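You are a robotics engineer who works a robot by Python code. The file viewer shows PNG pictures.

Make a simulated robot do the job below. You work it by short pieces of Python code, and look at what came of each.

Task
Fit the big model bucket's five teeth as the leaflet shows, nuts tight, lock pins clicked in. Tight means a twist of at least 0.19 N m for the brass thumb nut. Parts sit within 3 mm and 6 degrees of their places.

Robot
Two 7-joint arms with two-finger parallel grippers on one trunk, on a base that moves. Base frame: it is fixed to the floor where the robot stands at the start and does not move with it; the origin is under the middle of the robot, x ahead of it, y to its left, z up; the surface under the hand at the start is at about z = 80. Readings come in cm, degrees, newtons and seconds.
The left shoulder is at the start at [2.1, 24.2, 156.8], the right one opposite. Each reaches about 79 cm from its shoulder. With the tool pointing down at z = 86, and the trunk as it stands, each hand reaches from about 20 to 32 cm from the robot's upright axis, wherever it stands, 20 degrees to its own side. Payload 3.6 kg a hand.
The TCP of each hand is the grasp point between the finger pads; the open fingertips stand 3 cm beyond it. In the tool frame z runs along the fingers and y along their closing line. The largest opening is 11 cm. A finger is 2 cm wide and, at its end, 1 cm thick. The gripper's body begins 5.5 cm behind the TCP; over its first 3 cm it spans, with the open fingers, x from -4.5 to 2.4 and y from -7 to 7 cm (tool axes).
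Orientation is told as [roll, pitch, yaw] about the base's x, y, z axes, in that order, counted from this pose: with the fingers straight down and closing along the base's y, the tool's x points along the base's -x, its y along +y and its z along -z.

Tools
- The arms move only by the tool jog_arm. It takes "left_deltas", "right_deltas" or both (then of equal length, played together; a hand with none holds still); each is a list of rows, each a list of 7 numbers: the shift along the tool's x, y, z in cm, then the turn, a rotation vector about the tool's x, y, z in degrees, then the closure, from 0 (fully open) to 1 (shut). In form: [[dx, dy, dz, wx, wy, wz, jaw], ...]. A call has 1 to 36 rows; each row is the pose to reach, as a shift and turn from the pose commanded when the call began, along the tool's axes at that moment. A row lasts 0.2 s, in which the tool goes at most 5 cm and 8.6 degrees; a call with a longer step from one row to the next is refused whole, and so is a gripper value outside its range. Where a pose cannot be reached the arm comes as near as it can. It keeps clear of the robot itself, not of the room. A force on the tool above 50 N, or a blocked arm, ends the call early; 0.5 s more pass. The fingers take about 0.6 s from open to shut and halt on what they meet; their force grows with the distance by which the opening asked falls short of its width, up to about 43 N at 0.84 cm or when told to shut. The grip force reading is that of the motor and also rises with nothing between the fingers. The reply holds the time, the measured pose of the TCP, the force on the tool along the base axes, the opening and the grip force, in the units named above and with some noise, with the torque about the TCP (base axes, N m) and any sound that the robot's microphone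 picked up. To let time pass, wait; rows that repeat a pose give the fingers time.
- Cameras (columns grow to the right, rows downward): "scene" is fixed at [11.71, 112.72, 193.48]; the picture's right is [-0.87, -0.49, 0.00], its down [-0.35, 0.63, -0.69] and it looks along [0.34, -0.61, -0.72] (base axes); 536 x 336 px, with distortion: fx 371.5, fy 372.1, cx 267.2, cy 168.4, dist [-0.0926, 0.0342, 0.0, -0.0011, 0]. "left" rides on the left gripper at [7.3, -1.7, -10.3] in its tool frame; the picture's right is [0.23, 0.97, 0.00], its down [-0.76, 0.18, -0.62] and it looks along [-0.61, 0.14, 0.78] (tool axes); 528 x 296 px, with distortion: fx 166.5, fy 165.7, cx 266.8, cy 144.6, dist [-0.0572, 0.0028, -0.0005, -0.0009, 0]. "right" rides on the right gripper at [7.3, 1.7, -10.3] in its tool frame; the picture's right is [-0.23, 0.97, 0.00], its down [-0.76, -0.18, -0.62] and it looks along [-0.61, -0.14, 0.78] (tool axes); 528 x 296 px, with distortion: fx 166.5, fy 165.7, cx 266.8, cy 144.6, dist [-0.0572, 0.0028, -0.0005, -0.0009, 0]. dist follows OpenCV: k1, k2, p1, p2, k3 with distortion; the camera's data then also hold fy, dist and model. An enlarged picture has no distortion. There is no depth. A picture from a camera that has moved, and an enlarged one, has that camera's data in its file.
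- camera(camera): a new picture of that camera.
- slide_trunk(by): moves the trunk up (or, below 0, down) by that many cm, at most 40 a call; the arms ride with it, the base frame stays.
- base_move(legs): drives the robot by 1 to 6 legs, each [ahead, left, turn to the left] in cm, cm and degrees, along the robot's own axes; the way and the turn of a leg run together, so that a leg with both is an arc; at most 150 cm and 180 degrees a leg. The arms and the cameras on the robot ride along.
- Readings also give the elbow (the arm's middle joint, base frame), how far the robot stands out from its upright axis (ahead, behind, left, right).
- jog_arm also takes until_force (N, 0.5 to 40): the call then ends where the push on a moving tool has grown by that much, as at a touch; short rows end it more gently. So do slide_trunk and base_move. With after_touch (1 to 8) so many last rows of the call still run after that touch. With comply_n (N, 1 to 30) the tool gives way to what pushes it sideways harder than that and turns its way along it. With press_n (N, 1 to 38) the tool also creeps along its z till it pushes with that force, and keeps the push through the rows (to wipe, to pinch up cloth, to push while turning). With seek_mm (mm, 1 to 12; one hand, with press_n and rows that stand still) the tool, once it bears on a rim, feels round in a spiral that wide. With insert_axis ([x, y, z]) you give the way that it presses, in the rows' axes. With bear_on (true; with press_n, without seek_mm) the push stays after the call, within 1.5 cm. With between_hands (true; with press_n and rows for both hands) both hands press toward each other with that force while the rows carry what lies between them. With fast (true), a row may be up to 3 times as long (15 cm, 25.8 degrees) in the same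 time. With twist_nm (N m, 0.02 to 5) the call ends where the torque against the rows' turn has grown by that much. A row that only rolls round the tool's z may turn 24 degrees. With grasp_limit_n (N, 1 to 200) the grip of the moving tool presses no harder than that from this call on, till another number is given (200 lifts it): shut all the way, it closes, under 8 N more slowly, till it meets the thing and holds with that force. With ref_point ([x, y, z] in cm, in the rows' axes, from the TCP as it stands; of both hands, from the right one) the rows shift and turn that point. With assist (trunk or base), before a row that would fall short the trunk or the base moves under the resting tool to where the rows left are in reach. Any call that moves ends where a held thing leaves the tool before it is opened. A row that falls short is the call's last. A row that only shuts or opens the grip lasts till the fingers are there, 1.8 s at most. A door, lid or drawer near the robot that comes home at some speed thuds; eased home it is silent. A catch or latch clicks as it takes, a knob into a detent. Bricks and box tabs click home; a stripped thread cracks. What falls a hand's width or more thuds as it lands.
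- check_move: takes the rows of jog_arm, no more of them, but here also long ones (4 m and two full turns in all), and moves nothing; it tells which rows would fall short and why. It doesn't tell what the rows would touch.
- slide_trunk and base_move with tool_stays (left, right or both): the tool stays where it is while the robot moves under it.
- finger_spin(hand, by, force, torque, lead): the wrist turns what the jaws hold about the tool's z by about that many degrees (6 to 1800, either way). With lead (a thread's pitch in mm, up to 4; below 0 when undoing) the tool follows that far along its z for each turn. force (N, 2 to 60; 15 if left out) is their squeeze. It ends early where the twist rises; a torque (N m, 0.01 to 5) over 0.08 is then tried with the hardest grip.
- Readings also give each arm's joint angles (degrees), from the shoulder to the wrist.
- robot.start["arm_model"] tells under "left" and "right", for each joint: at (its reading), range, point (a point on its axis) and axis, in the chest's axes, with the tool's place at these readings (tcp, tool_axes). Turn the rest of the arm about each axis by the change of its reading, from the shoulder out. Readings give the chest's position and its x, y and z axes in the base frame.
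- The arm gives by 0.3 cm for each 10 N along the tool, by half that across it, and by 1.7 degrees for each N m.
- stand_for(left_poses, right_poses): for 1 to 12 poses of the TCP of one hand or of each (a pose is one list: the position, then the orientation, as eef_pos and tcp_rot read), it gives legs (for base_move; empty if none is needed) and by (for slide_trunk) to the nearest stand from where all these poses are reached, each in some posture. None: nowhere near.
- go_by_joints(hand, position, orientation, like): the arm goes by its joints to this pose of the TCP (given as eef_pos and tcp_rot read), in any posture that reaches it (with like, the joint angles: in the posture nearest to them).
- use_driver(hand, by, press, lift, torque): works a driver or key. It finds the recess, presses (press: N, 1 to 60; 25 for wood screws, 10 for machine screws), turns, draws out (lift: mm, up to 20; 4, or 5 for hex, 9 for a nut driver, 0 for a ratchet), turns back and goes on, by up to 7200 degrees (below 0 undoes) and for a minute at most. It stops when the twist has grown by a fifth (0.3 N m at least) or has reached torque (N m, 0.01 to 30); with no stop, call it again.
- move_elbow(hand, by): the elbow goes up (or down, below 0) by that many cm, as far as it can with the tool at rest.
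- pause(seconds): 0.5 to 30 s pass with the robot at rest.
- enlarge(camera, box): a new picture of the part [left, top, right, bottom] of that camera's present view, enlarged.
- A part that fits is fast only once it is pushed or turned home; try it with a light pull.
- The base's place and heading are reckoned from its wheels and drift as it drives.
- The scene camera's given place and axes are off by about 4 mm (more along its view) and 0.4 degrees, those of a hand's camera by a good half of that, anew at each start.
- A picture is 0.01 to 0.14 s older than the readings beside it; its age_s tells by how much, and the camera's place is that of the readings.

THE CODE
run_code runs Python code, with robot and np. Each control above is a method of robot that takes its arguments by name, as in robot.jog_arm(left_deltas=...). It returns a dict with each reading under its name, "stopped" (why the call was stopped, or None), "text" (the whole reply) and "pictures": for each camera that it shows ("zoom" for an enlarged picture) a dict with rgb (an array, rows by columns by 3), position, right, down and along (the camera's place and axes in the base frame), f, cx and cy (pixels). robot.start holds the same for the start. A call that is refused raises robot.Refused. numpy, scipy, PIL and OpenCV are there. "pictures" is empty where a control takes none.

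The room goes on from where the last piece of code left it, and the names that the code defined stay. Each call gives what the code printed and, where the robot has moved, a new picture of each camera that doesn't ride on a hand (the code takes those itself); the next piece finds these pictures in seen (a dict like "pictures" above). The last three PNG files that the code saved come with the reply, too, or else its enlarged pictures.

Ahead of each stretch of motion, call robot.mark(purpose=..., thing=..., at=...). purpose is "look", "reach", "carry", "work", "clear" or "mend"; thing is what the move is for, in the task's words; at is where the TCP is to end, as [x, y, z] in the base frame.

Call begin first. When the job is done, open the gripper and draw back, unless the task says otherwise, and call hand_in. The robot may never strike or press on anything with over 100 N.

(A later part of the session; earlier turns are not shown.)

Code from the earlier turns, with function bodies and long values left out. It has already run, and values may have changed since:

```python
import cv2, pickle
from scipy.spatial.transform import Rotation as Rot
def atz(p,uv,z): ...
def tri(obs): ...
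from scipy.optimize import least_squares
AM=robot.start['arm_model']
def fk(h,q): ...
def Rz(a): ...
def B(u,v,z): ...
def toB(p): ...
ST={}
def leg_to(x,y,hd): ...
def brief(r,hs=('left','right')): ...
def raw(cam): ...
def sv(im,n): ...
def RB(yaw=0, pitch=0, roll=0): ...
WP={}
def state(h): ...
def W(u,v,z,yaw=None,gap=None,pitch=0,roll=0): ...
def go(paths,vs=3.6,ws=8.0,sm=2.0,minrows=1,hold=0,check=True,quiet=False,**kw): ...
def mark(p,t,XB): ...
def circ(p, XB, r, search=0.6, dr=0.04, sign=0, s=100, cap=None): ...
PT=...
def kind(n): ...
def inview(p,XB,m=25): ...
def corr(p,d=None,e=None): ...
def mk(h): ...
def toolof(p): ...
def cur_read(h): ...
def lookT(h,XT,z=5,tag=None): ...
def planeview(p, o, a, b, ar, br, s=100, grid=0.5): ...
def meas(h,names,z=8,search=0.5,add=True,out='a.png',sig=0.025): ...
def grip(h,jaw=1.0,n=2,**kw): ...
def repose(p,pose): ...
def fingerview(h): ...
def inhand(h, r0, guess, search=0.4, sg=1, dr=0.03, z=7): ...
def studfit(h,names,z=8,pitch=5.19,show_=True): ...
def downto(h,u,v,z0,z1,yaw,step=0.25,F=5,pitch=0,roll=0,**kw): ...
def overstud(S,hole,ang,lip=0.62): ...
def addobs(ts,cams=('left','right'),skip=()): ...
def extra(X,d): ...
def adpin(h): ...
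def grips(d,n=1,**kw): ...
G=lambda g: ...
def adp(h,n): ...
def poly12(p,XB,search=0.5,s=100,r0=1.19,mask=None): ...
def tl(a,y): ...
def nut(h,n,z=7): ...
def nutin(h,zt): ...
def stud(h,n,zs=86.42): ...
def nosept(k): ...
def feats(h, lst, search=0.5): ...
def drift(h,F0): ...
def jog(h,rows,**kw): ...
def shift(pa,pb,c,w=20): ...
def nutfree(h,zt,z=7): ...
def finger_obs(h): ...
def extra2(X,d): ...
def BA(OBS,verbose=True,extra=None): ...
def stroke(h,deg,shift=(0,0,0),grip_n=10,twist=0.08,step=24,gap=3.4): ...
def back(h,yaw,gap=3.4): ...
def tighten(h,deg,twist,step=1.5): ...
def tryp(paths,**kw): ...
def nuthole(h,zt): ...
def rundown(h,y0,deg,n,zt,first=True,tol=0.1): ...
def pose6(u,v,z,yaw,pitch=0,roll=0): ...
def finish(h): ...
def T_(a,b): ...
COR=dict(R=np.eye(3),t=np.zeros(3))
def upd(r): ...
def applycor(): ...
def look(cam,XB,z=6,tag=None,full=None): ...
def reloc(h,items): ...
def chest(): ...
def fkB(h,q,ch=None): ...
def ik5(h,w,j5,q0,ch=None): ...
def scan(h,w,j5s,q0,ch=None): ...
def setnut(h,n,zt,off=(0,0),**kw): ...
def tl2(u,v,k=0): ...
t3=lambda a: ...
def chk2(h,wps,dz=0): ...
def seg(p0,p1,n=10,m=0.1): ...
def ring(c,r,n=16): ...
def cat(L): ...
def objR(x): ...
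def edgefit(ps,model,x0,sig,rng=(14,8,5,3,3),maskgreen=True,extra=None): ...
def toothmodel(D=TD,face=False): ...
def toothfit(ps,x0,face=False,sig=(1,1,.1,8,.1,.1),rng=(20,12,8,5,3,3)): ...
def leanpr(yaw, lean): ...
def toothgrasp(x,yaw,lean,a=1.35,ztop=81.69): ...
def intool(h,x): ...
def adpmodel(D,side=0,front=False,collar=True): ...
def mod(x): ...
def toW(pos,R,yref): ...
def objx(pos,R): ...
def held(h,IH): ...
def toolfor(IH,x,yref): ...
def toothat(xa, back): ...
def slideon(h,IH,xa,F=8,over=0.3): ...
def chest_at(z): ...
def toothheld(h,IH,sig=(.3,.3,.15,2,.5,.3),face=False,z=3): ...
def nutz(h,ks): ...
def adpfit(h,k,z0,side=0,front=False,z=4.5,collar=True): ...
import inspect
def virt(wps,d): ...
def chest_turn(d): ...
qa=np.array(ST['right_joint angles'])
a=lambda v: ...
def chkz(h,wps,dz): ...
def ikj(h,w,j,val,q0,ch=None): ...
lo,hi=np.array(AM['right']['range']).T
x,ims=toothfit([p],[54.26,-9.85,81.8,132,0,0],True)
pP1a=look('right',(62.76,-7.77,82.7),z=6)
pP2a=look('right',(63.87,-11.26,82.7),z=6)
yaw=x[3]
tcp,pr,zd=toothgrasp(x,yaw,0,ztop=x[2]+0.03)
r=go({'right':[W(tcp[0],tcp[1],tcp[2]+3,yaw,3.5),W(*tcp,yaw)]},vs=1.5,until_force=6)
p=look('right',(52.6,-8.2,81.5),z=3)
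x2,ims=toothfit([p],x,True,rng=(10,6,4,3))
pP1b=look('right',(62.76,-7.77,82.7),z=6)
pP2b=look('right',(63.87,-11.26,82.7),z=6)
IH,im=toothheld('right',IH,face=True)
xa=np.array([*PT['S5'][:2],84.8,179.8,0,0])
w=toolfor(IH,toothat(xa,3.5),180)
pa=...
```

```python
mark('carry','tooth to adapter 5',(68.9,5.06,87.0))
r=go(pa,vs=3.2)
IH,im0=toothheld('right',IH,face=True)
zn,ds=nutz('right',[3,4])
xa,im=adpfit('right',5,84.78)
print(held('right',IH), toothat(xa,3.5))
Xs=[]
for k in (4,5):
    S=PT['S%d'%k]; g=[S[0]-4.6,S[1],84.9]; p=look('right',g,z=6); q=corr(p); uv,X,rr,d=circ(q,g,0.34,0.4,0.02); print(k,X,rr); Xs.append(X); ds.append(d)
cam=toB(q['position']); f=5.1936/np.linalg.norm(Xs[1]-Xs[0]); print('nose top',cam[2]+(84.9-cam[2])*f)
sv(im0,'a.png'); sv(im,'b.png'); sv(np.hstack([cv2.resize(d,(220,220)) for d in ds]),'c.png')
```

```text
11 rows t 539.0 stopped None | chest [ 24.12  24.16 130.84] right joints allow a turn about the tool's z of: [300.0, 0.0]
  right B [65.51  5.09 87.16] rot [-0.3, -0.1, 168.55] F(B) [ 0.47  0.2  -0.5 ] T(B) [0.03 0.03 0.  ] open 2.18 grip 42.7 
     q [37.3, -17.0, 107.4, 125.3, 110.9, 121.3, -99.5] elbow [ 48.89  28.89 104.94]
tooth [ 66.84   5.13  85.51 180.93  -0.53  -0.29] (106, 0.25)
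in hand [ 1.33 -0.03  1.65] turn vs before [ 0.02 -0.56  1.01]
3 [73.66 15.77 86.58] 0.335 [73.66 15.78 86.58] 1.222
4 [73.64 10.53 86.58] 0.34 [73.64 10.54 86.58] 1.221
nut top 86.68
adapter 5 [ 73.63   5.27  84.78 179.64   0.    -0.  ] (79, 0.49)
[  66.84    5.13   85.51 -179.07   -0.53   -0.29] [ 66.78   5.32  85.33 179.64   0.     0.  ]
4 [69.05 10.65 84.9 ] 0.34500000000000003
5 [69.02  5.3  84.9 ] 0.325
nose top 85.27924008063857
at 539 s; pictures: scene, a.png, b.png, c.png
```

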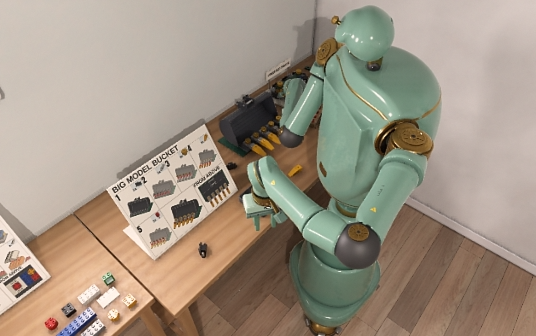

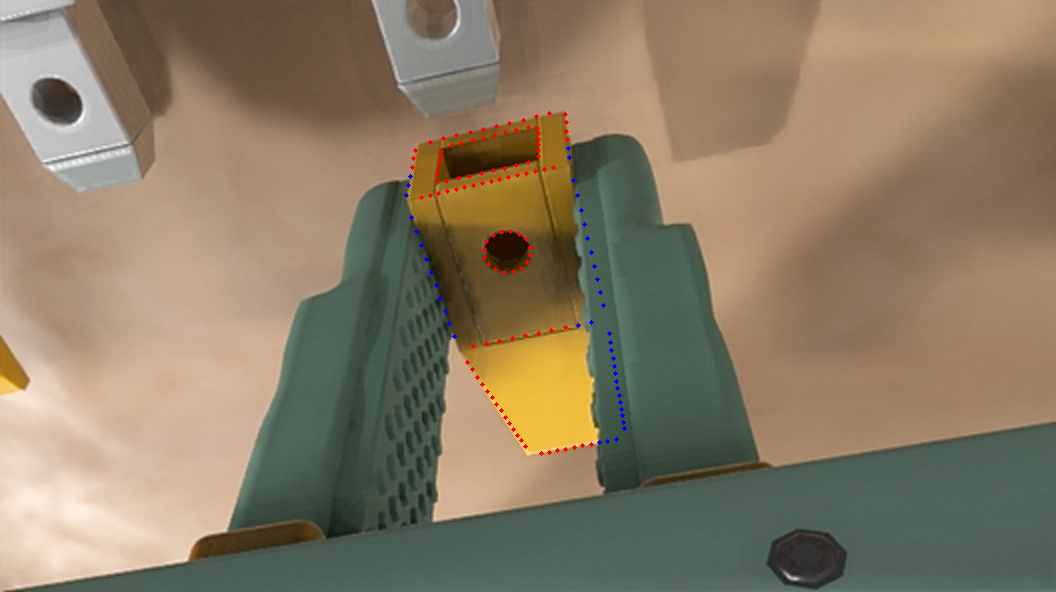

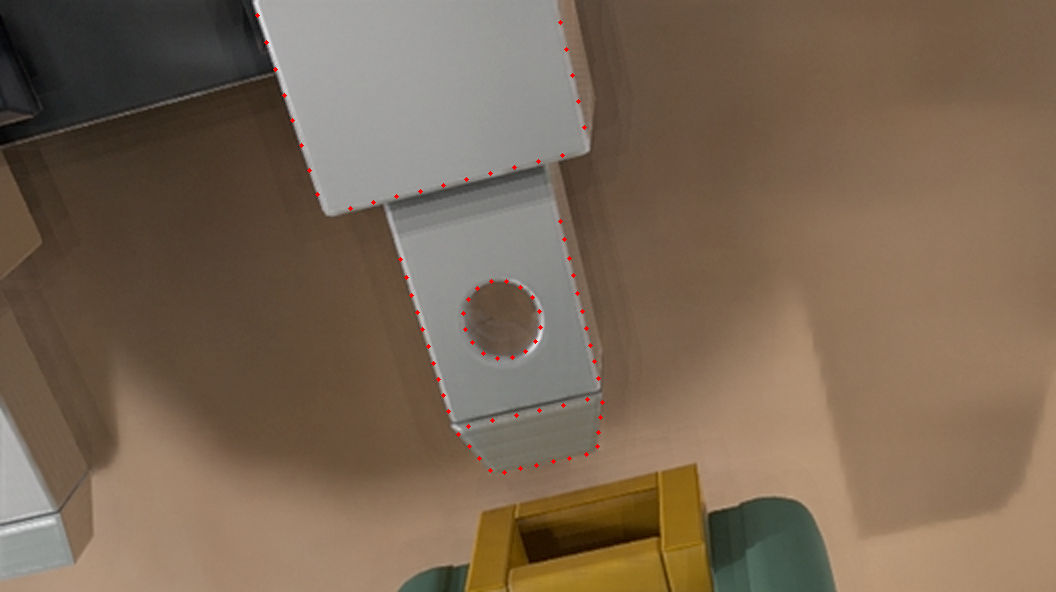

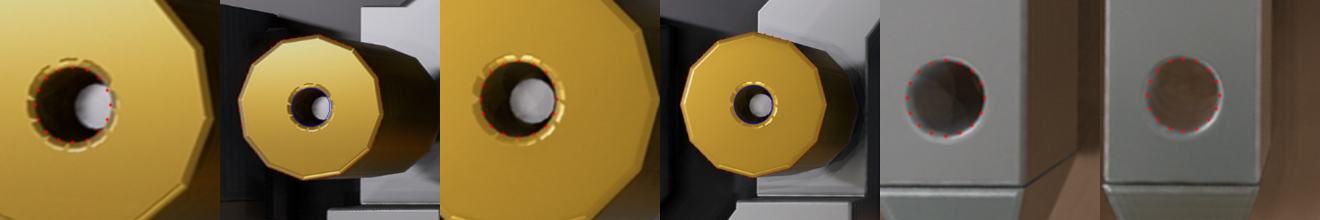

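```python
IH=(np.array([1.29,-0.025,1.70]),IH[1])
xa,im=adpfit('right',5,84.87)
mark('work','tooth onto adapter 5',(69.0,5.3,87.1))
r=slideon('right',IH,xa,F=6)
print(held('right',IH), toothat(xa,0))
p=look('right',(69.5,5.3,85.3),z=4); sv(p['rgb'],'a.png')
```

```text
adapter 5 [ 73.66   5.25  84.87 179.54   0.     0.  ] (79, 0.27)
to go 3.51
t 542.6 stopped None | chest [ 23.85  24.12 130.91] right joints allow a turn about the tool's z of: [290.0, -50.0]
  right B [68.79  5.26 86.95] rot [-0.1, 0.3, 167.05] F(B) [-4.9  -0.47 -0.1 ] T(B) [-0.01  0.12  0.04] open 2.18 grip 42.8 
     q [38.7, -12.9, 104.5, 120.1, 108.5, 119.7, -95.0] elbow [ 51.74  28.46 105.08]
[ 70.09   5.26  85.26 179.43  -0.13  -0.08] [ 70.31   5.28  85.42 179.54   0.     0.  ]
at 543 s; pictures: scene, a.png
```

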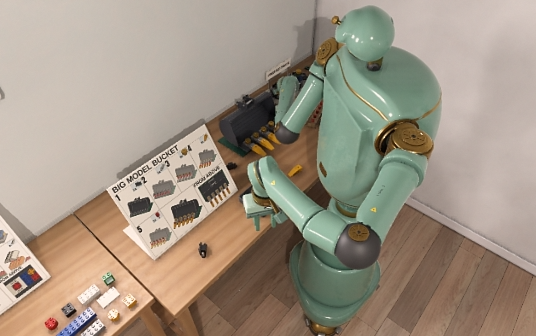

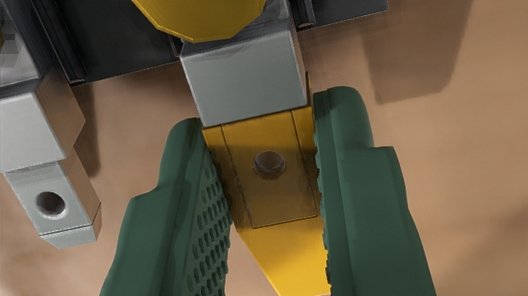

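```python
mark('clear','tooth on adapter 5',(68.8,5.26,90.5))
grip('right',G(3.4),1)
go({'right':[W(68.85,5.26,90.5,179.5,3.5)]})
p=look('right',(68.5,8,85),z=2.4); sv(p['rgb'],'a.png')
here=W(*state('right')[:4])
s2=[W(49.7,21.2,90,81),W(49.7,21.2,83.4,81),W(49.7,21.2,90,81),W(65.5,10.25,92,180),W(65.5,10.25,87,180),W(69,10.25,87,180),W(69,10.25,92,180),W(67.2,-21.8,92,180),W(67.2,-21.8,85,180),W(67.2,-21.8,92,180),W(69.1,25.8,92,180),W(69.1,25.8,88,180)]
for d in (-20,-25,-30,-35):
    print(d,chk2('right',virt([here],d/2)+virt([here]+s2,d)))
```

```text
t 543.6 stopped None | chest [ 24.01  24.15 131.03] right joints allow a turn about the tool's z of: [290.0, -40.0]
  right B [69.06  5.12 86.95] rot [-0.1, 0.2, 167.05] F(B) [-0.24  0.16  0.3 ] T(B) [ 0.03 -0.03 -0.02] open 3.39 grip 0.1 
     q [38.6, -12.8, 104.5, 120.0, 108.5, 119.6, -95.0] elbow [ 51.23  28.23 104.91]
3 rows t 544.8 stopped None | chest [ 24.    24.15 131.03] right joints allow a turn about the tool's z of: [280.0, -70.0]
  right B [68.85  5.33 90.73] rot [0.1, 0.4, 168.05] F(B) [ 0.47  0.71 -0.2 ] T(B) [-0.01 -0.   -0.02] open 3.49 grip 0.0 
     q [41.9, -12.0, 103.1, 126.0, 99.4, 127.4, -103.9] elbow [ 52.82  29.   106.03]
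-20 (16, 'right hand would fall short: row 3, 4, 5, 6, 7, 8, 15, 16 (row 3: joint 2, 3 at its end (1 is at the shoulder); short by 3.6 cm and 13.0 degrees; another posture of the arm reaches the last pose; with assist the robot looks for a place from which the rows are in reach)')
-25 (16, 'right hand would fall short: row 3, 4, 5, 6, 7, 8, 15, 16 (row 3: joint 2, 3 at its end (1 is at the shoulder); short by 5.9 cm and 22.0 degrees; another posture of the arm reaches the last pose; with assist the robot looks for a place from which the rows are in reach)')
-30 (16, 'right hand would fall short: row 3, 4, 5, 6, 7, 8, 9, 15, 16 (row 3: joint 2, 3 at its end (1 is at the shoulder); short by 8.4 cm and 33.0 degrees; another posture of the arm reaches the last pose; with assist the robot looks for a place from which the rows are in reach)')
-35 (16, 'right hand would fall short: row 3, 4, 5, 6, 7, 8, 9, 10, 11, 15, 16 (row 3: joint 2, 3 at its end (1 is at the shoulder); short by 10.9 cm and 43.0 degrees; another posture of the arm reaches the last pose; with assist the robot looks for a place from which the rows are in reach)')
at 545 s; pictures: scene, a.png
```

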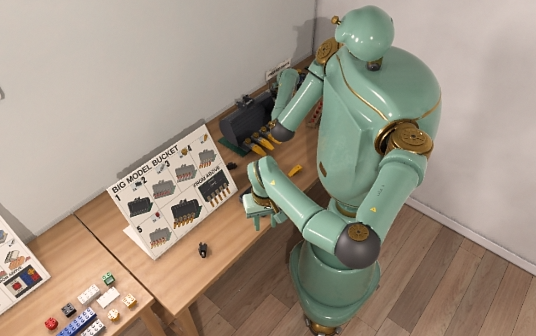

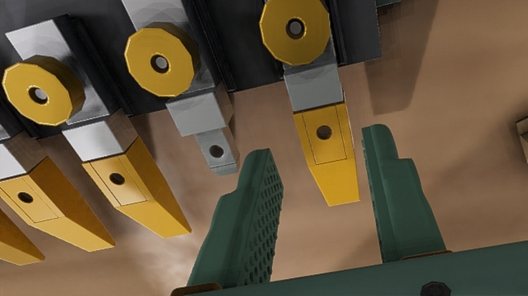

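```python
mark('reach','last tooth',(49.7,21.2,83.4))
r=upd(robot.move_elbow(hand='right',by=-7)); brief(r,['right']); print(r['text'][:300])
here=W(*state('right')[:4])
for d in (-20,-25,-30,-35):
    print(d,chk2('right',virt([here],d/2)+virt([here]+s2,d)))
```

```text
t 545.6 stopped None | chest [ 23.99  24.13 131.01] right hand out of reach, approached as far as the arm can: row 1
  right B [68.82  5.3  90.72] rot [0.2, 0.3, 167.95] F(B) [-0.61  0.49 -0.1 ] T(B) [-0.03 -0.01  0.01] open 3.49 grip 0.0 
     q [29.8, -13.7, 93.2, 126.0, 99.7, 139.1, -100.5] elbow [ 49.12  25.68 102.79]
t: 545.6
left_eef_pos: [41.62, 58.54, 108.39]
left_tcp_rot: [0.2, -0.2, -46.0]
left_wrist_force: [-0.2, -0.1, -0.2]
left_ft_torque: [0.0, -0.01, 0.0]
left_opening: 3.61
left_gripper_force: 0.0
left_joint angles: [92.7, 47.6, -95.4, 118.1, 118.3, -102.1, 12.3]
left_elbow: [14.75, 68.78, 130.09]
right
-20 (16, 'right hand would fall short: row 3, 4, 5, 6, 7, 8, 15, 16 (row 3: joint 2, 3 at its end (1 is at the shoulder); short by 3.6 cm and 13.0 degrees; another posture of the arm reaches the last pose; with assist the robot looks for a place from which the rows are in reach)')
-25 (16, 'right hand would fall short: row 3, 4, 5, 6, 7, 8, 15, 16 (row 3: joint 2, 3 at its end (1 is at the shoulder); short by 6.0 cm and 23.0 degrees; another posture of the arm reaches the last pose; with assist the robot looks for a place from which the rows are in reach)')
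-30 (16, 'right hand would fall short: row 3, 4, 5, 6, 7, 8, 9, 15, 16 (row 3: joint 2, 3 at its end (1 is at the shoulder); short by 8.4 cm and 33.0 degrees; another posture of the arm reaches the last pose; with assist the robot looks for a place from which the rows are in reach)')
-35 (16, 'right hand would fall short: row 3, 4, 5, 6, 7, 8, 9, 10, 11, 15, 16 (row 3: joint 2, 3 at its end (1 is at the shoulder); short by 10.9 cm and 43.0 degrees; another posture of the arm reaches the last pose; with assist the robot looks for a place from which the rows are in reach)')
at 546 s; pictures: scene
```

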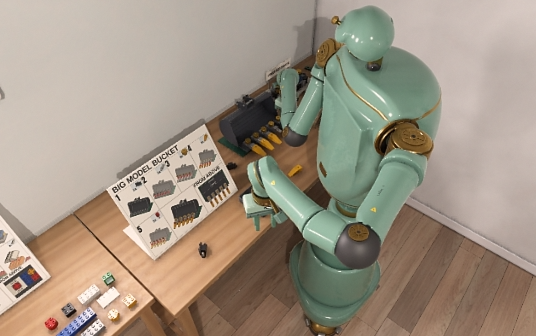

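```python
qa=np.array(ST['right_joint angles'])
for d in (-28,-35):
  ch=chest_turn(d)
  for j5,zz in ((145,91),(150,93)):
    qb,e=ik5('right',W(49.7,21.2,zz,81),j5,[11,22,-52,124,145,142,123],ch); print(d,j5,qb.round(0),e)
    P=[]
    for s in np.linspace(0,1,9):
        p,R,pts=fkB('right',qa+(qb-qa)*s,ch); print('   ',p.round(1),toB(R[:,2]).round(2),'elbow',pts[3].round(1),'cam',(p+toB(R@[7.3,1.7,-10.3])).round(0))
```

```text
-28 145 [  7.  27. -48. 130. 145. 144. 128.] 1.0048612027047535e-13
    [ 55.7 -14.3  90.8] [ 0. -0. -1.] elbow [ 47.6  12.7 103.1] cam [ 61. -19. 101.]
    [ 65.3 -14.8  96.7] [ 0.22 -0.12 -0.97] elbow [ 48.4  10.2 102.5] cam [ 67. -20. 108.]
    [ 73.  -11.3 102.5] [ 0.4  -0.15 -0.9 ] elbow [ 48.9   7.7 102.2] cam [ 72. -16. 114.]
    [ 77.8  -4.5 106.6] [ 0.53 -0.1  -0.84] elbow [ 49.1   5.4 102. ] cam [ 74. -11. 117.]
    [ 79.    4.1 108. ] [ 0.57 -0.01 -0.82] elbow [ 49.1   3.2 101.8] cam [ 74.  -3. 117.]
    [ 76.4  12.8 106.3] [ 0.53  0.09 -0.84] elbow [ 48.8   0.9 101.7] cam [ 72.   4. 115.]
    [ 70.2  19.5 102. ] [ 0.41  0.15 -0.9 ] elbow [ 48.2  -1.4 101.7] cam [ 66.  11. 110.]
    [60.9 22.6 96.3] [ 0.22  0.12 -0.97] elbow [ 47.4  -3.8 101.9] cam [ 57.  14. 105.]
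    [49.7 21.2 91. ] [-0.  0. -1.] elbow [ 46.4  -6.5 102.3] cam [ 47.  14. 101.]
-28 150 [ 14.  30. -54. 133. 150. 146. 134.] 4.9481045375231044e-14
    [ 55.7 -14.3  90.8] [ 0. -0. -1.] elbow [ 47.6  12.7 103.1] cam [ 61. -19. 101.]
    [ 66.3 -14.6  97.5] [ 0.25 -0.12 -0.96] elbow [ 48.9  10.2 102.7] cam [ 68. -19. 109.]
    [ 74.5 -10.5 104.4] [ 0.46 -0.13 -0.88] elbow [ 49.9   7.7 102.6] cam [ 72. -16. 116.]
    [ 79.2  -3.  109.5] [ 0.59 -0.06 -0.8 ] elbow [ 50.7   5.5 102.6] cam [ 75.  -9. 119.]
    [ 80.    6.4 111.5] [ 0.64  0.06 -0.77] elbow [ 51.1   3.2 102.7] cam [ 75.  -2. 120.]
    [ 76.8  15.4 109.9] [ 0.58  0.17 -0.8 ] elbow [ 51.1   1.  102.8] cam [ 72.   6. 117.]
    [ 70.   21.9 105.2] [ 0.43  0.22 -0.88] elbow [ 51.   -1.3 102.9] cam [ 66.  12. 112.]
    [60.6 24.  98.9] [ 0.22  0.17 -0.96] elbow [ 50.5  -3.8 103.1] cam [ 57.  15. 107.]
    [49.7 21.2 93. ] [-0.  0. -1.] elbow [ 49.9  -6.5 103.6] cam [ 47.  14. 103.]
-35 145 [ 13.  23. -53. 126. 145. 145. 123.] 1.5480908551054394e-11
    [ 51.1 -18.   90.8] [ 0. -0. -1.] elbow [ 46.3   9.8 103.1] cam [ 56. -24. 101.]
    [ 61.4 -19.   96.6] [ 0.21 -0.12 -0.97] elbow [ 47.    7.5 102.7] cam [ 63. -24. 108.]
    [ 69.8 -15.6 102.4] [ 0.39 -0.16 -0.91] elbow [ 47.5   5.4 102.5] cam [ 68. -21. 114.]
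    [ 75.5  -8.6 106.6] [ 0.52 -0.11 -0.85] elbow [ 47.7   3.5 102.4] cam [ 71. -15. 117.]
    [ 77.5   0.5 108.2] [ 0.56 -0.01 -0.83] elbow [ 47.7   1.8 102.3] cam [ 73.  -7. 117.]
    [ 75.6   9.9 106.7] [ 0.52  0.09 -0.85] elbow [ 47.3  -0.  102.1] cam [ 71.   1. 115.]
    [ 69.9  17.5 102.5] [ 0.4   0.14 -0.91] elbow [ 46.7  -1.9 102. ] cam [ 65.   9. 111.]
    [60.9 21.6 96.7] [ 0.21  0.12 -0.97] elbow [ 45.8  -3.9 101.9] cam [ 57.  13. 106.]
    [49.7 21.2 91. ] [-0.  0. -1.] elbow [ 44.7  -6.2 102. ] cam [ 47.  14. 101.]
-35 150 [ 20.  25. -58. 128. 150. 148. 129.] 3.283712886173648e-14
    [ 51.1 -18.   90.8] [ 0. -0. -1.] elbow [ 46.3   9.8 103.1] cam [ 56. -24. 101.]
    [ 62.3 -18.8  97.4] [ 0.24 -0.12 -0.96] elbow [ 47.5   7.5 102.9] cam [ 63. -24. 109.]
    [ 71.3 -14.9 104.2] [ 0.45 -0.14 -0.88] elbow [ 48.5   5.4 103. ] cam [ 69. -20. 115.]
    [ 76.9  -7.2 109.4] [ 0.58 -0.07 -0.81] elbow [ 49.1   3.5 103.1] cam [ 72. -14. 119.]
    [ 78.5   2.6 111.6] [ 0.63  0.05 -0.78] elbow [ 49.5   1.7 103.1] cam [ 73.  -5. 120.]
    [ 76.1  12.3 110.2] [ 0.57  0.16 -0.81] elbow [ 49.5  -0.1 103.1] cam [ 71.   3. 118.]
    [ 69.8  19.7 105.7] [ 0.42  0.21 -0.88] elbow [ 49.2  -2.  103.1] cam [ 65.  10. 113.]
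    [60.6 22.9 99.3] [ 0.22  0.16 -0.96] elbow [ 48.7  -4.  103.2] cam [ 57.  14. 108.]
    [49.7 21.2 93. ] [-0.  0. -1.] elbow [ 48.   -6.4 103.3] cam [ 47.  14. 103.]
at 546 s; pictures: none, as the robot has not moved
```

```python
def virt2(wps,du,dv,d=0):
    x0,y0,h0=ST['robot x, y, heading']; c=np.array([x0,y0,0]); out=[]
    for w in wps:
        p=toB(c+Rz(-d)@(B(*w[:3])-c-B(du,dv,0))); out.append([*p,w[3]-d,0,0,None])
    return out
s2=[W(49.7,21.2,90,81),W(49.7,21.2,83.4,81),W(49.7,21.2,89,81),W(65.5,10.25,91,180),W(65.5,10.25,87,180),W(69,10.25,87,180),W(69,10.25,91,180),W(67.2,-21.8,90,180),W(67.2,-21.8,85,180),W(67.2,-21.8,90,180),W(69.1,25.8,92,180),W(69.1,25.8,88,180)]
for du,dv,d in [(-5,0,0),(-8,0,0),(-11,0,0),(-5,5,0),(-8,5,0),(-3,10,0),(-6,10,0),(0,14,0),(-5,10,-10),(0,16,-15),(-8,0,10),(-10,-4,10)]:
    n,t=chk2('right',virt2(s2,du,dv,d)); print((du,dv,d),n,t[:150])
```

```text
(-5, 0, 0) 14 right hand would fall short: row 2, 3, 4, 5 (row 2: joint 2, 3 at its end (1 is at the shoulder); short by 5.0 cm and 22.0 degrees; another posture of
(-8, 0, 0) 14 right hand would fall short: row 2, 3, 4, 5 (row 2: joint 2, 3 at its end (1 is at the shoulder); short by 2.6 cm and 12.0 degrees; another posture of
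(-11, 0, 0) 14 every row is in reach
(-5, 5, 0) 14 right hand would fall short: row 2, 3, 4, 5 (row 2: joint 2, 3, 4 at its end (1 is at the shoulder); short by 1.9 cm and 9.0 degrees; another posture 
(-8, 5, 0) 14 every row is in reach
(-3, 10, 0) 14 right hand would fall short: row 2, 3, 4 (row 2: joint 4 at its end (1 is at the shoulder); short by 2.5 cm and 13.0 degrees; another posture of the a
(-6, 10, 0) 14 every row is in reach
(0, 14, 0) 14 right hand would fall short: row 2, 3, 4, 14 (row 2: joint 4 at its end (1 is at the shoulder); short by 4.3 cm and 21.0 degrees; another posture of t
(-5, 10, -10) 14 right hand would fall short: row 2, 3, 4 (row 2: joint 2, 3, 4 at its end (1 is at the shoulder); short by 1.3 cm and 6.0 degrees; another posture of 
(0, 16, -15) 14 right hand would fall short: row 2, 3, 4 (row 2: joint 3, 4 at its end (1 is at the shoulder); short by 2.4 cm and 11.0 degrees; another posture of th
(-8, 0, 10) 14 every row is in reach
(-10, -4, 10) 14 every row is in reach
at 546 s; pictures: scene
```

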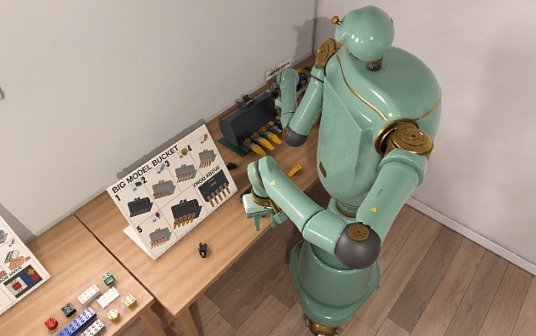

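```python
print(chk2('right',virt2(s2,-9.5,5,0)),chk2('right',virt2(s2,-8.5,4.2,0)),chk2('right',virt2(s2,-10.5,5.8,0)))
x0,y0,h0=ST['robot x, y, heading']; d=B(-9.5,5,0)
leg=leg_to(x0+d[0],y0+d[1],h0); print(leg)
mark('reach','last tooth',(49.7,21.2,83.4))
r=upd(robot.base_move(legs=[leg])); brief(r,['right']); print(ST['robot x, y, heading'])
WP['right'][:6]=state('right')[:6]
p=raw('right'); sv(cv2.resize(p['rgb'],None,fx=2,fy=2),'a.png')
```

```text
(14, 'every row is in reach') (14, 'every row is in reach') (14, 'every row is in reach')
[-1.2416190411454382, 10.663413250768494, 0.0]
t 548.2 stopped None | chest [ 14.93  29.08 130.75] 
  right B [59.75 10.57 90.66] rot [0.1, 0.4, 168.05] F(B) [ 0.41 -0.02  0.1 ] T(B) [-0.02  0.01 -0.03] open 3.49 grip 0.1 
     q [38.3, -12.6, 100.3, 126.0, 99.3, 131.2, -103.2] elbow [ 42.25  33.29 104.87]
[18.29, 23.85, 44.2]
at 548 s; pictures: scene, a.png
```

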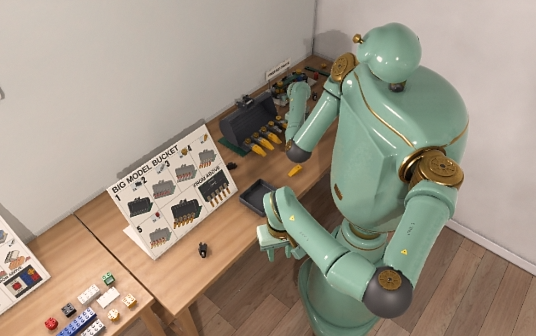

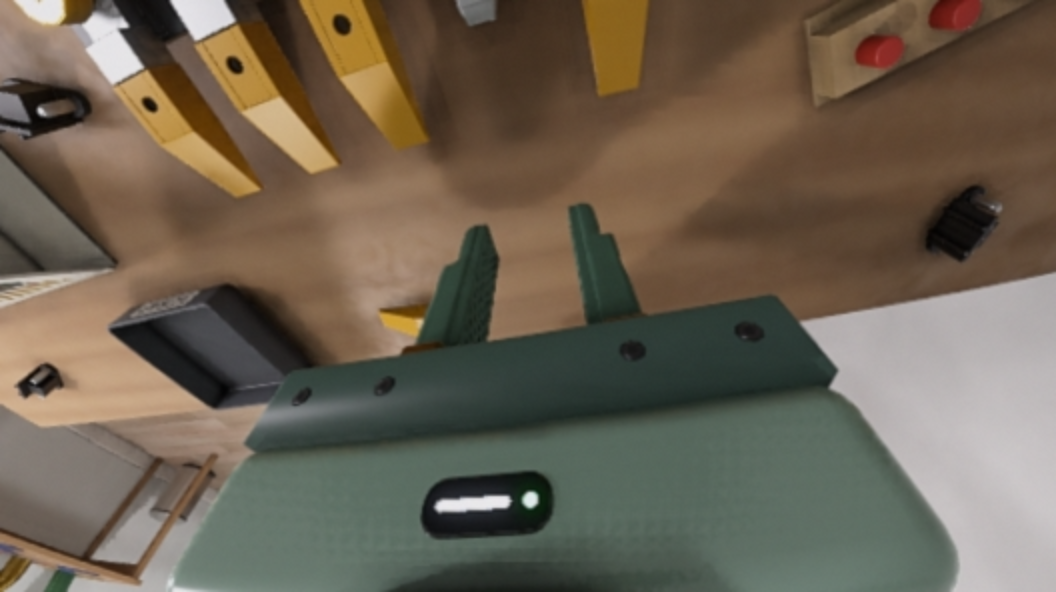

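```python
for k in (1,2,3):
    S=PT['S%d'%k]; g=[S[0]-4.55,S[1],85.3]; p=look('right',g,z=7); uv,X,rr,d=circ(corr(p),g,0.33,0.7,0.02); print(k,X,rr,np.round(X-g,2))
go({'right':[W(53,17.5,90.3,115),W(49.7,21.2,88.5,81)]},ws=9)
p=look('right',(50,22.8,81.5),z=3)
x,ims=toothfit([p],[49.5,19.9,81.8,80.8,0,0],True)
sv(ims[0],'a.png')
```

```text
1 [69.36 26.08 85.3 ] 0.35000000000000003 [0.17 0.25 0.  ]
2 [69.37 20.95 85.3 ] 0.35000000000000003 [0.24 0.32 0.  ]
3 [69.27 15.77 85.3 ] 0.35000000000000003 [0.2  0.33 0.  ]
Traceback (most recent call last):
  File "code141", line 3, in <module>
    go({'right':[W(53,17.5,90.3,115),W(49.7,21.2,88.5,81)]},ws=9)
    ~~^^^^^^^^^^^^^^^^^^^^^^^^^^^^^^^^^^^^^^^^^^^^^^^^^^^^^^^^^^^
  File "code24", line 38, in go
    r=upd(robot.jog_arm(**out,**kw))
          ~~~~~~~~~~~~~^^^^^^^^^^^^
Refused: row 3 steps farther than a row can; nothing moved
at 548 s; pictures: scene, 1250_zoom.png, 1252_zoom.png, 1254_zoom.png
```

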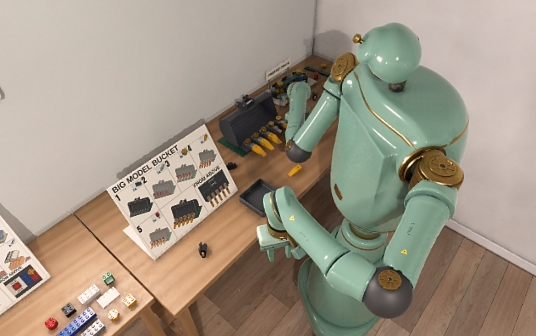

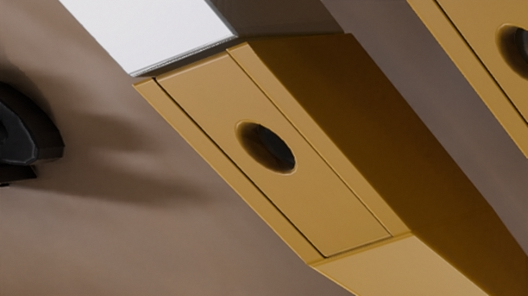

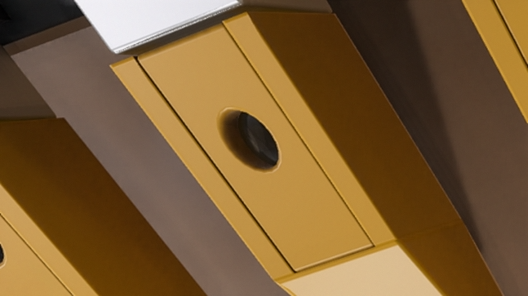

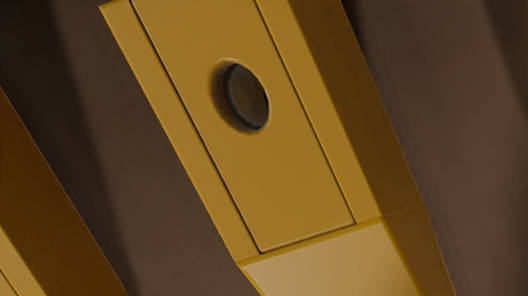

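```python
COR['t']=COR['t']+B(-0.24,-0.28,0); applycor()
go({'right':[W(53,17.5,90.3,115),W(49.7,21.2,88.5,81)]},ws=8.3)
p=look('right',(50,22.8,81.5),z=3)
x,ims=toothfit([p],[49.5,19.9,81.8,80.8,0,0],True)
sv(ims[0],'a.png')
```

```text
14 rows t 551.4 stopped None | chest [ 14.63  28.84 130.77] right joints allow a turn about the tool's z of: [170.0, -170.0]
  right B [49.72 21.06 88.5 ] rot [-0.1, -0.2, 69.75] F(B) [ 0.61 -1.   -0.3 ] T(B) [-0.01  0.01  0.  ] open 3.49 grip 0.1 
     q [83.0, -18.7, 146.7, 136.9, 125.9, 74.1, -5.4] elbow [ 45.4   45.12 123.26]
tooth [49.61 19.58 81.76 81.03  0.   -0.  ] (150, 0.27)
at 551 s; pictures: scene, a.png
```

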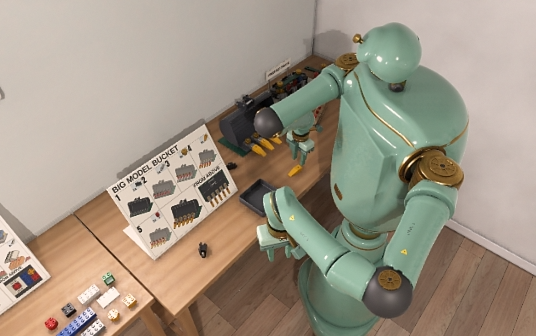

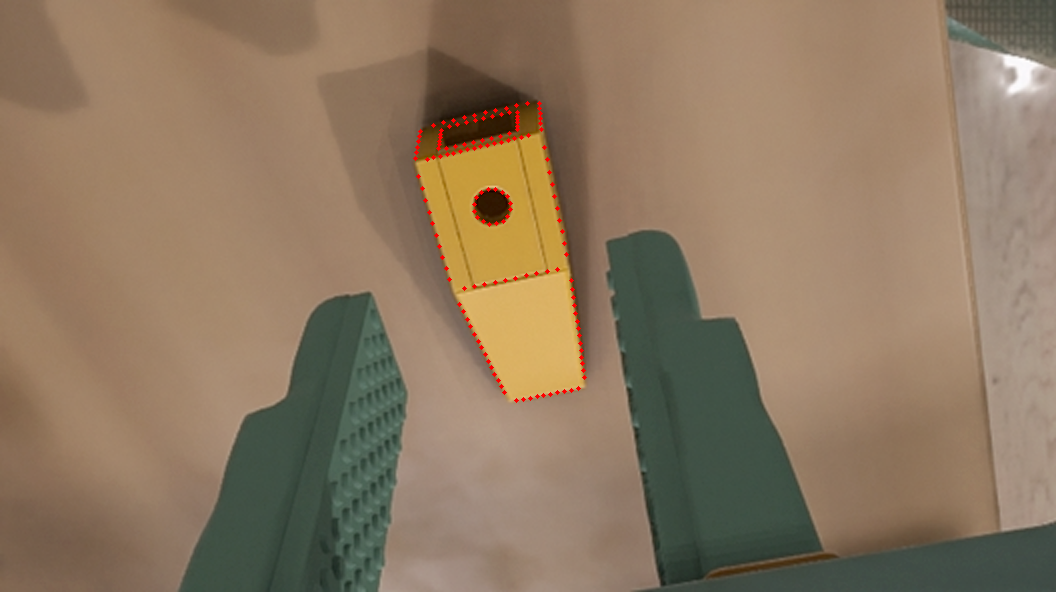

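```python
yaw=x[3]
tcp,pr,zd=toothgrasp(x,yaw,0,ztop=x[2]); print(tcp)
r=go({'right':[W(tcp[0],tcp[1],tcp[2]+3,yaw,3.5),W(*tcp,yaw)]},vs=1.5,until_force=6)
p=look('right',(50,22.5,81.5),z=3)
x2,ims=toothfit([p],x,True,rng=(10,6,4,3))
IH=intool('right',x2); print(IH[0]); IH0=IH
assert r['stopped'] is None and abs(IH[0][1])<0.3
grip('right',1.0,1)
IH,im=toothheld('right',IH,face=True); sv(im,'a.png')
xa=np.array([*PT['S4'][:2],84.8,179.8,0,0]); w=toolfor(IH,toothat(xa,3.5),180); print(w)
pa={'right':[W(tcp[0],tcp[1],87,yaw),W(53,18,90.5,105),W(w[0]-3,w[1]+1.5,91.2,168),W(w[0],w[1],w[2]+2.8,w[3],pitch=w[4],roll=w[5]),W(*w[:4],pitch=w[4],roll=w[5])]}
print(tryp(pa))
```

```text
[49.82 20.92 83.41]
6 rows t 553.9 stopped None | chest [ 14.64  28.84 130.77] right joints allow a turn about the tool's z of: [170.0, -170.0]
  right B [49.7  20.9  83.28] rot [0.4, 0.3, 69.95] F(B) [-0.22  0.06 -0.2 ] T(B) [0.02 0.01 0.01] open 3.49 grip 0.0 
     q [75.2, -18.8, 146.7, 126.8, 129.7, 70.3, -0.8] elbow [ 44.64  44.2  118.91]
tooth [49.57 19.58 81.61 80.91  0.   -0.  ] (150, 0.28)
[ 1.32 -0.08  1.67]
t 554.4 stopped None | chest [ 14.63  28.83 130.77] right joints allow a turn about the tool's z of: [170.0, -170.0]
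  right B [49.72 20.94 83.25] rot [0.5, 0.3, 69.35] F(B) [ 0.2   0.55 -0.3 ] T(B) [0.06 0.01 0.01] open 2.17 grip 42.8 
     q [75.3, -18.7, 146.8, 126.7, 129.8, 70.1, -0.3] elbow [ 44.54  44.06 119.14]
tooth [49.48 19.57 81.71 80.62  0.09  0.12] (106, 0.27)
in hand [ 1.37 -0.    1.55] turn vs before [0.02 0.09 0.3 ]
[65.31784985992235, 10.285787159069155, 86.89251984535431, np.float64(179.83190495293903), np.float64(-0.20664435155445926), np.float64(-0.3848021352493401), None]
every row is in reach
at 554 s; pictures: scene, a.png
```

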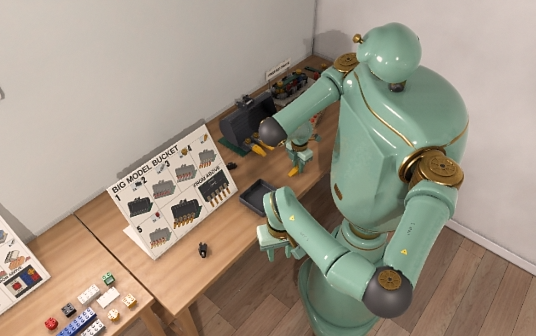

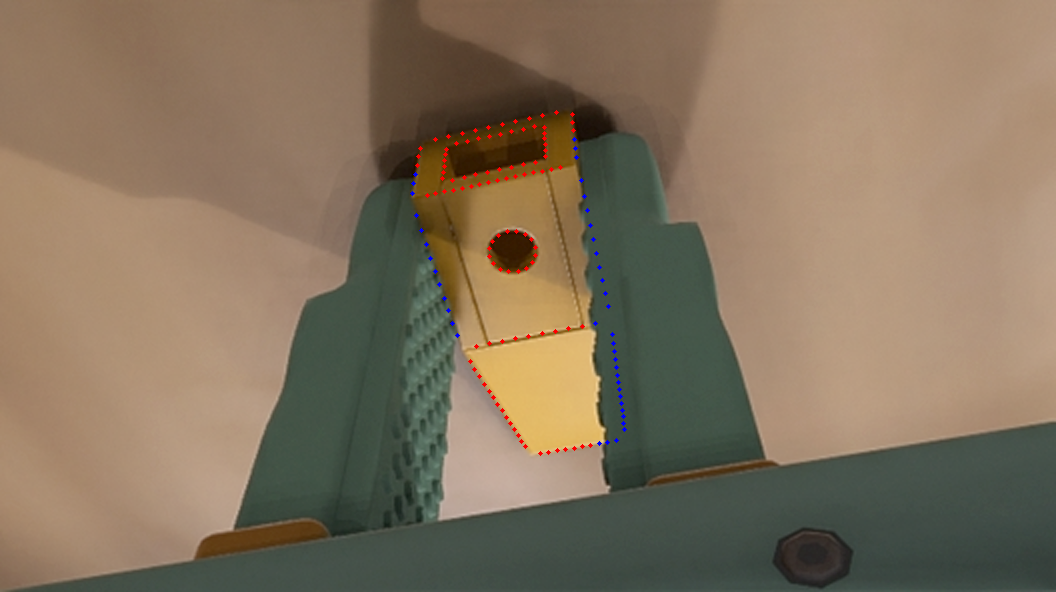

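```python
mark('carry','tooth to adapter 4',(68.9,10.25,87.0))
r=go(pa,vs=3.2)
IH,im0=toothheld('right',IH,face=True)
zn,ds=nutz('right',[3,4])
xa,im=adpfit('right',4,zn-1.78)
print(held('right',IH), toothat(xa,3.5))
sv(im0,'a.png'); sv(im,'b.png'); sv(np.hstack([cv2.resize(d,(220,220)) for d in ds]),'c.png')
```

```text
17 rows t 558.3 stopped None | chest [ 14.66  28.84 130.72] right joints allow a turn about the tool's z of: [280.0, -80.0]
  right B [65.4  10.39 87.06] rot [0.2, 0.5, 168.65] F(B) [-0.06 -0.22 -0.2 ] T(B) [-0.    0.02  0.01] open 2.17 grip 42.9 
     q [64.1, 2.5, 119.9, 110.4, 101.4, 91.9, -97.9] elbow [ 53.66  35.73 113.96]
tooth [ 66.76  10.4   85.43 180.4    0.38  -0.16] (106, 0.28)
in hand [ 1.34 -0.02  1.64] turn vs before [0.02 0.08 0.48]
3 [73.61 15.23 86.58] 0.335 [73.61 15.24 86.58] 1.21
4 [73.54 10.03 86.58] 0.335 [73.54 10.03 86.58] 1.216
nut top 86.61
adapter 4 [ 73.62  10.06  84.83 179.05   0.     0.  ] (78, 0.51)
[  66.76   10.4    85.43 -179.6     0.38   -0.16] [ 66.77  10.18  85.38 179.05   0.     0.  ]
at 558 s; pictures: scene, a.png, b.png, c.png
```

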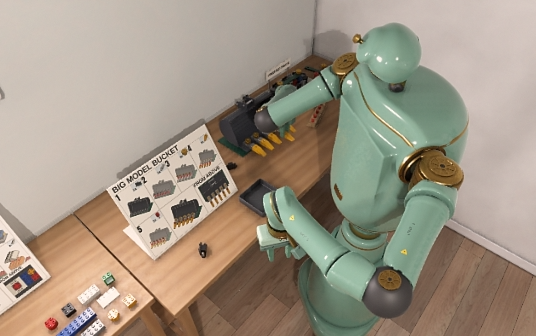

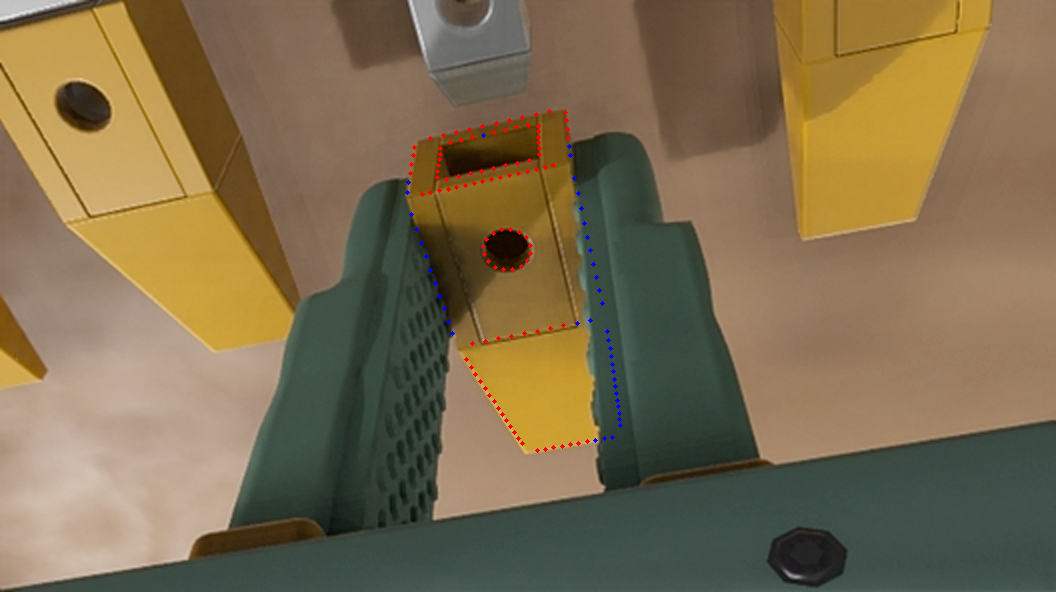

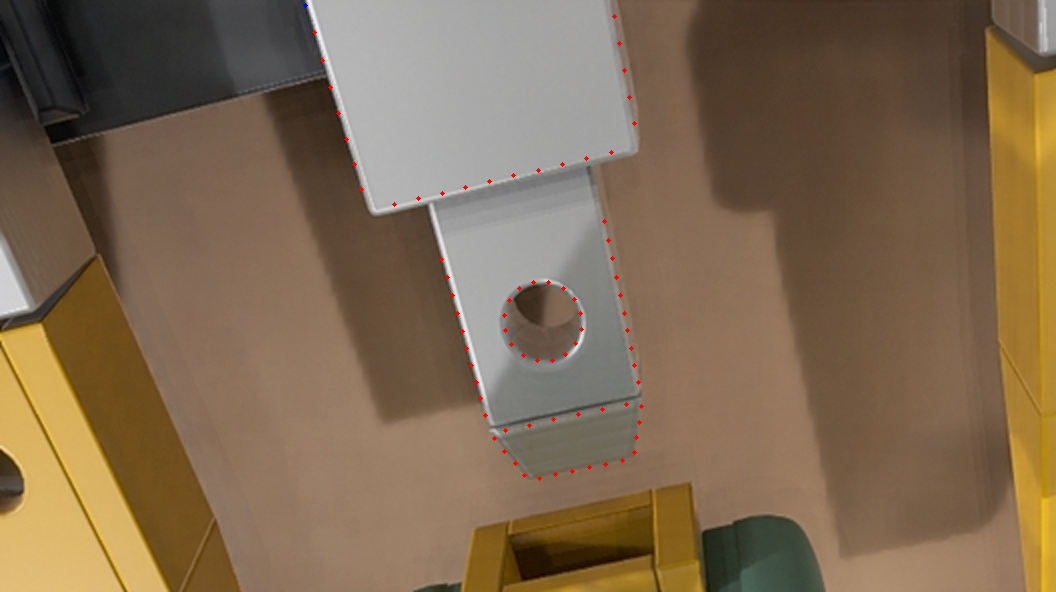

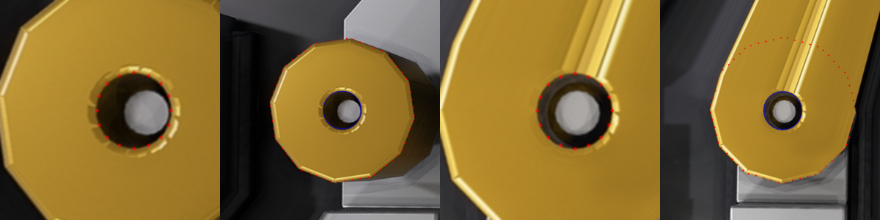

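```python
xa,im=adpfit('right',4,84.79)
mark('work','tooth onto adapter 4',(68.9,10.1,87.0))
r=slideon('right',IH,xa,F=6)
print(held('right',IH), toothat(xa,0))
p=look('right',(69.5,10.1,85.3),z=4); sv(p['rgb'],'a.png')
```

```text
adapter 4 [ 73.6   10.08  84.79 179.19   0.     0.  ] (79, 0.48)
to go 3.5
t 562.5 stopped stopped in row 17 (right hand): the force on the tool changed by as much as was asked; the commanded pose now lies on the row's line, as far along as the tool got | chest [ 14.64  28.83 130.72] right joints allow a turn about the tool's z of: [260.0, -80.0] stopped in row 17 (right hand): the force on the tool changed by as much as was asked; the commanded pose now lies on the row's line, as far along as the tool got
  right B [68.77 10.1  87.01] rot [0.5, 0.2, 167.65] F(B) [-1.9  -0.18 -2.6 ] T(B) [-0.02 -0.01 -0.01] open 2.17 grip 43.2 
     q [63.7, 5.7, 117.1, 103.0, 98.1, 90.8, -91.3] elbow [ 55.15  34.41 114.18]
[ 70.12  10.08  85.37 179.4    0.07   0.13] [ 70.25  10.13  85.34 179.19   0.     0.  ]
at 562 s; pictures: scene, a.png
```

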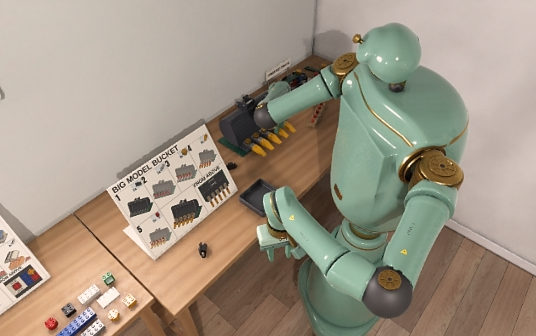

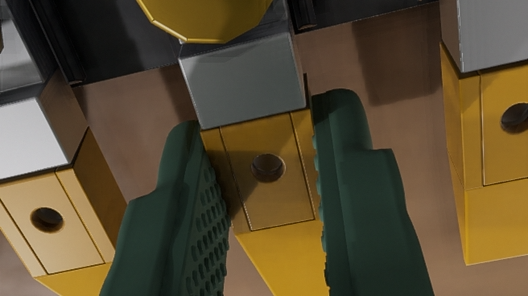

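```python
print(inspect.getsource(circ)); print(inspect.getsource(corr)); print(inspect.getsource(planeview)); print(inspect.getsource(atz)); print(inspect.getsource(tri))
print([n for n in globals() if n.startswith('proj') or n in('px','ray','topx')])
for yw in (145,180):
    s=[W(68.8,10.1,91,180)]
    for k in (1,3,5):
        P_=PT['P%d'%k]; S=PT['S%d'%k]; s+=[W(P_[0],P_[1],90,yw),W(P_[0],P_[1],85.3,yw),W(P_[0],P_[1],91,yw),W(69.1,S[1],93.5,yw),W(69.1,S[1],88.4,yw),W(69.1,S[1],91,yw)]
    print(yw,chk2('right',s))
```

```text
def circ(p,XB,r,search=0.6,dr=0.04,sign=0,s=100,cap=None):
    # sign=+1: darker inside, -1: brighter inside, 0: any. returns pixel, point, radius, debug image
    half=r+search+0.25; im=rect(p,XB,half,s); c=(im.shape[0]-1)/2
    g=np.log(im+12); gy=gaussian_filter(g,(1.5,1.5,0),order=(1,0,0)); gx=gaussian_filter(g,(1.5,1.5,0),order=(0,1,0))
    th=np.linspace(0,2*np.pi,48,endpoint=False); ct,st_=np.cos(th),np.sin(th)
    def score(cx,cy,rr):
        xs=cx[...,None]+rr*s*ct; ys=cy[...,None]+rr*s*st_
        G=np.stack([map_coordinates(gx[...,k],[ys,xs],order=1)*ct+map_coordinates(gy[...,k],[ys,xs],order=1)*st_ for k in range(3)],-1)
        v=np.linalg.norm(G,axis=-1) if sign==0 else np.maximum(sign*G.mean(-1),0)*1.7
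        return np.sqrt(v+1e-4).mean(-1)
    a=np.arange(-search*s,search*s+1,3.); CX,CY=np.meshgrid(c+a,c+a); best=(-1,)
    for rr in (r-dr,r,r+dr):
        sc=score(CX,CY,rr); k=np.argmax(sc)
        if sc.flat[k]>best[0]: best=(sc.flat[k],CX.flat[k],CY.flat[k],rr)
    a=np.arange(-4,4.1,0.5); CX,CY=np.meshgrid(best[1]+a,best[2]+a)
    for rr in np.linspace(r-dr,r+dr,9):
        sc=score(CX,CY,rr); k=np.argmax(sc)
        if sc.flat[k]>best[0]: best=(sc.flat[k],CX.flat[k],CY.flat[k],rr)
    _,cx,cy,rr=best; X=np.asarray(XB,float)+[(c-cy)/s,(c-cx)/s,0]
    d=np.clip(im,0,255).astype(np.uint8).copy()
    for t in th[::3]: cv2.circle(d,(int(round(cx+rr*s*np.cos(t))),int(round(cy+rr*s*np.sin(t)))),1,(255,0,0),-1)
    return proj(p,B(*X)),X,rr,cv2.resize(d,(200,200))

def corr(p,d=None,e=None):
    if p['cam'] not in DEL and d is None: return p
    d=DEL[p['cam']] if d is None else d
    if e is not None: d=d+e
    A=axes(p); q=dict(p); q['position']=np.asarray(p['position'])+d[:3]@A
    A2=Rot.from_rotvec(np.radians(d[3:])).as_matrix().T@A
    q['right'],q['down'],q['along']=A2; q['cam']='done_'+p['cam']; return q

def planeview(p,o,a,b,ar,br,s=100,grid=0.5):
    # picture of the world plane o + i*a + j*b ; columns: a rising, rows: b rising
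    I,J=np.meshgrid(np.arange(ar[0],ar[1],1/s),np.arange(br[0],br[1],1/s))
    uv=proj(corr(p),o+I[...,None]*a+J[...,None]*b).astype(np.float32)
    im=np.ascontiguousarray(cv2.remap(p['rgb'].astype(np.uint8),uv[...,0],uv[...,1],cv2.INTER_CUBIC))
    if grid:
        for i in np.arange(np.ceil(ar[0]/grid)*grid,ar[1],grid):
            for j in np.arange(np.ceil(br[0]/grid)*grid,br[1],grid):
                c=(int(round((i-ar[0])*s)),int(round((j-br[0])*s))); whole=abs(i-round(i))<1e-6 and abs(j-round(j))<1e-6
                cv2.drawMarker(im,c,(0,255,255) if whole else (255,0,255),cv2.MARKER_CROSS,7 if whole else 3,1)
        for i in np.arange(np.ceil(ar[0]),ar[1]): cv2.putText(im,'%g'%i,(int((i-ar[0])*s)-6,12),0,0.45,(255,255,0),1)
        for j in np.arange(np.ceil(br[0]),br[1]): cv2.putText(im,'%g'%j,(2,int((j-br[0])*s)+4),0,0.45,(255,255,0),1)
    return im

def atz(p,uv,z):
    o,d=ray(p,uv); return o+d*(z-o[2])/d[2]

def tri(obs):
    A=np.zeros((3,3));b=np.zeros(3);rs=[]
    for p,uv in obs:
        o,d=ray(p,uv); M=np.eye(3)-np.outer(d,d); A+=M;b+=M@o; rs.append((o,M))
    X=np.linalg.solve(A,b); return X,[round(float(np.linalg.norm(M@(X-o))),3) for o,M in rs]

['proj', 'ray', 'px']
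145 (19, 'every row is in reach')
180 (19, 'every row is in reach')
at 562 s; pictures: scene
```

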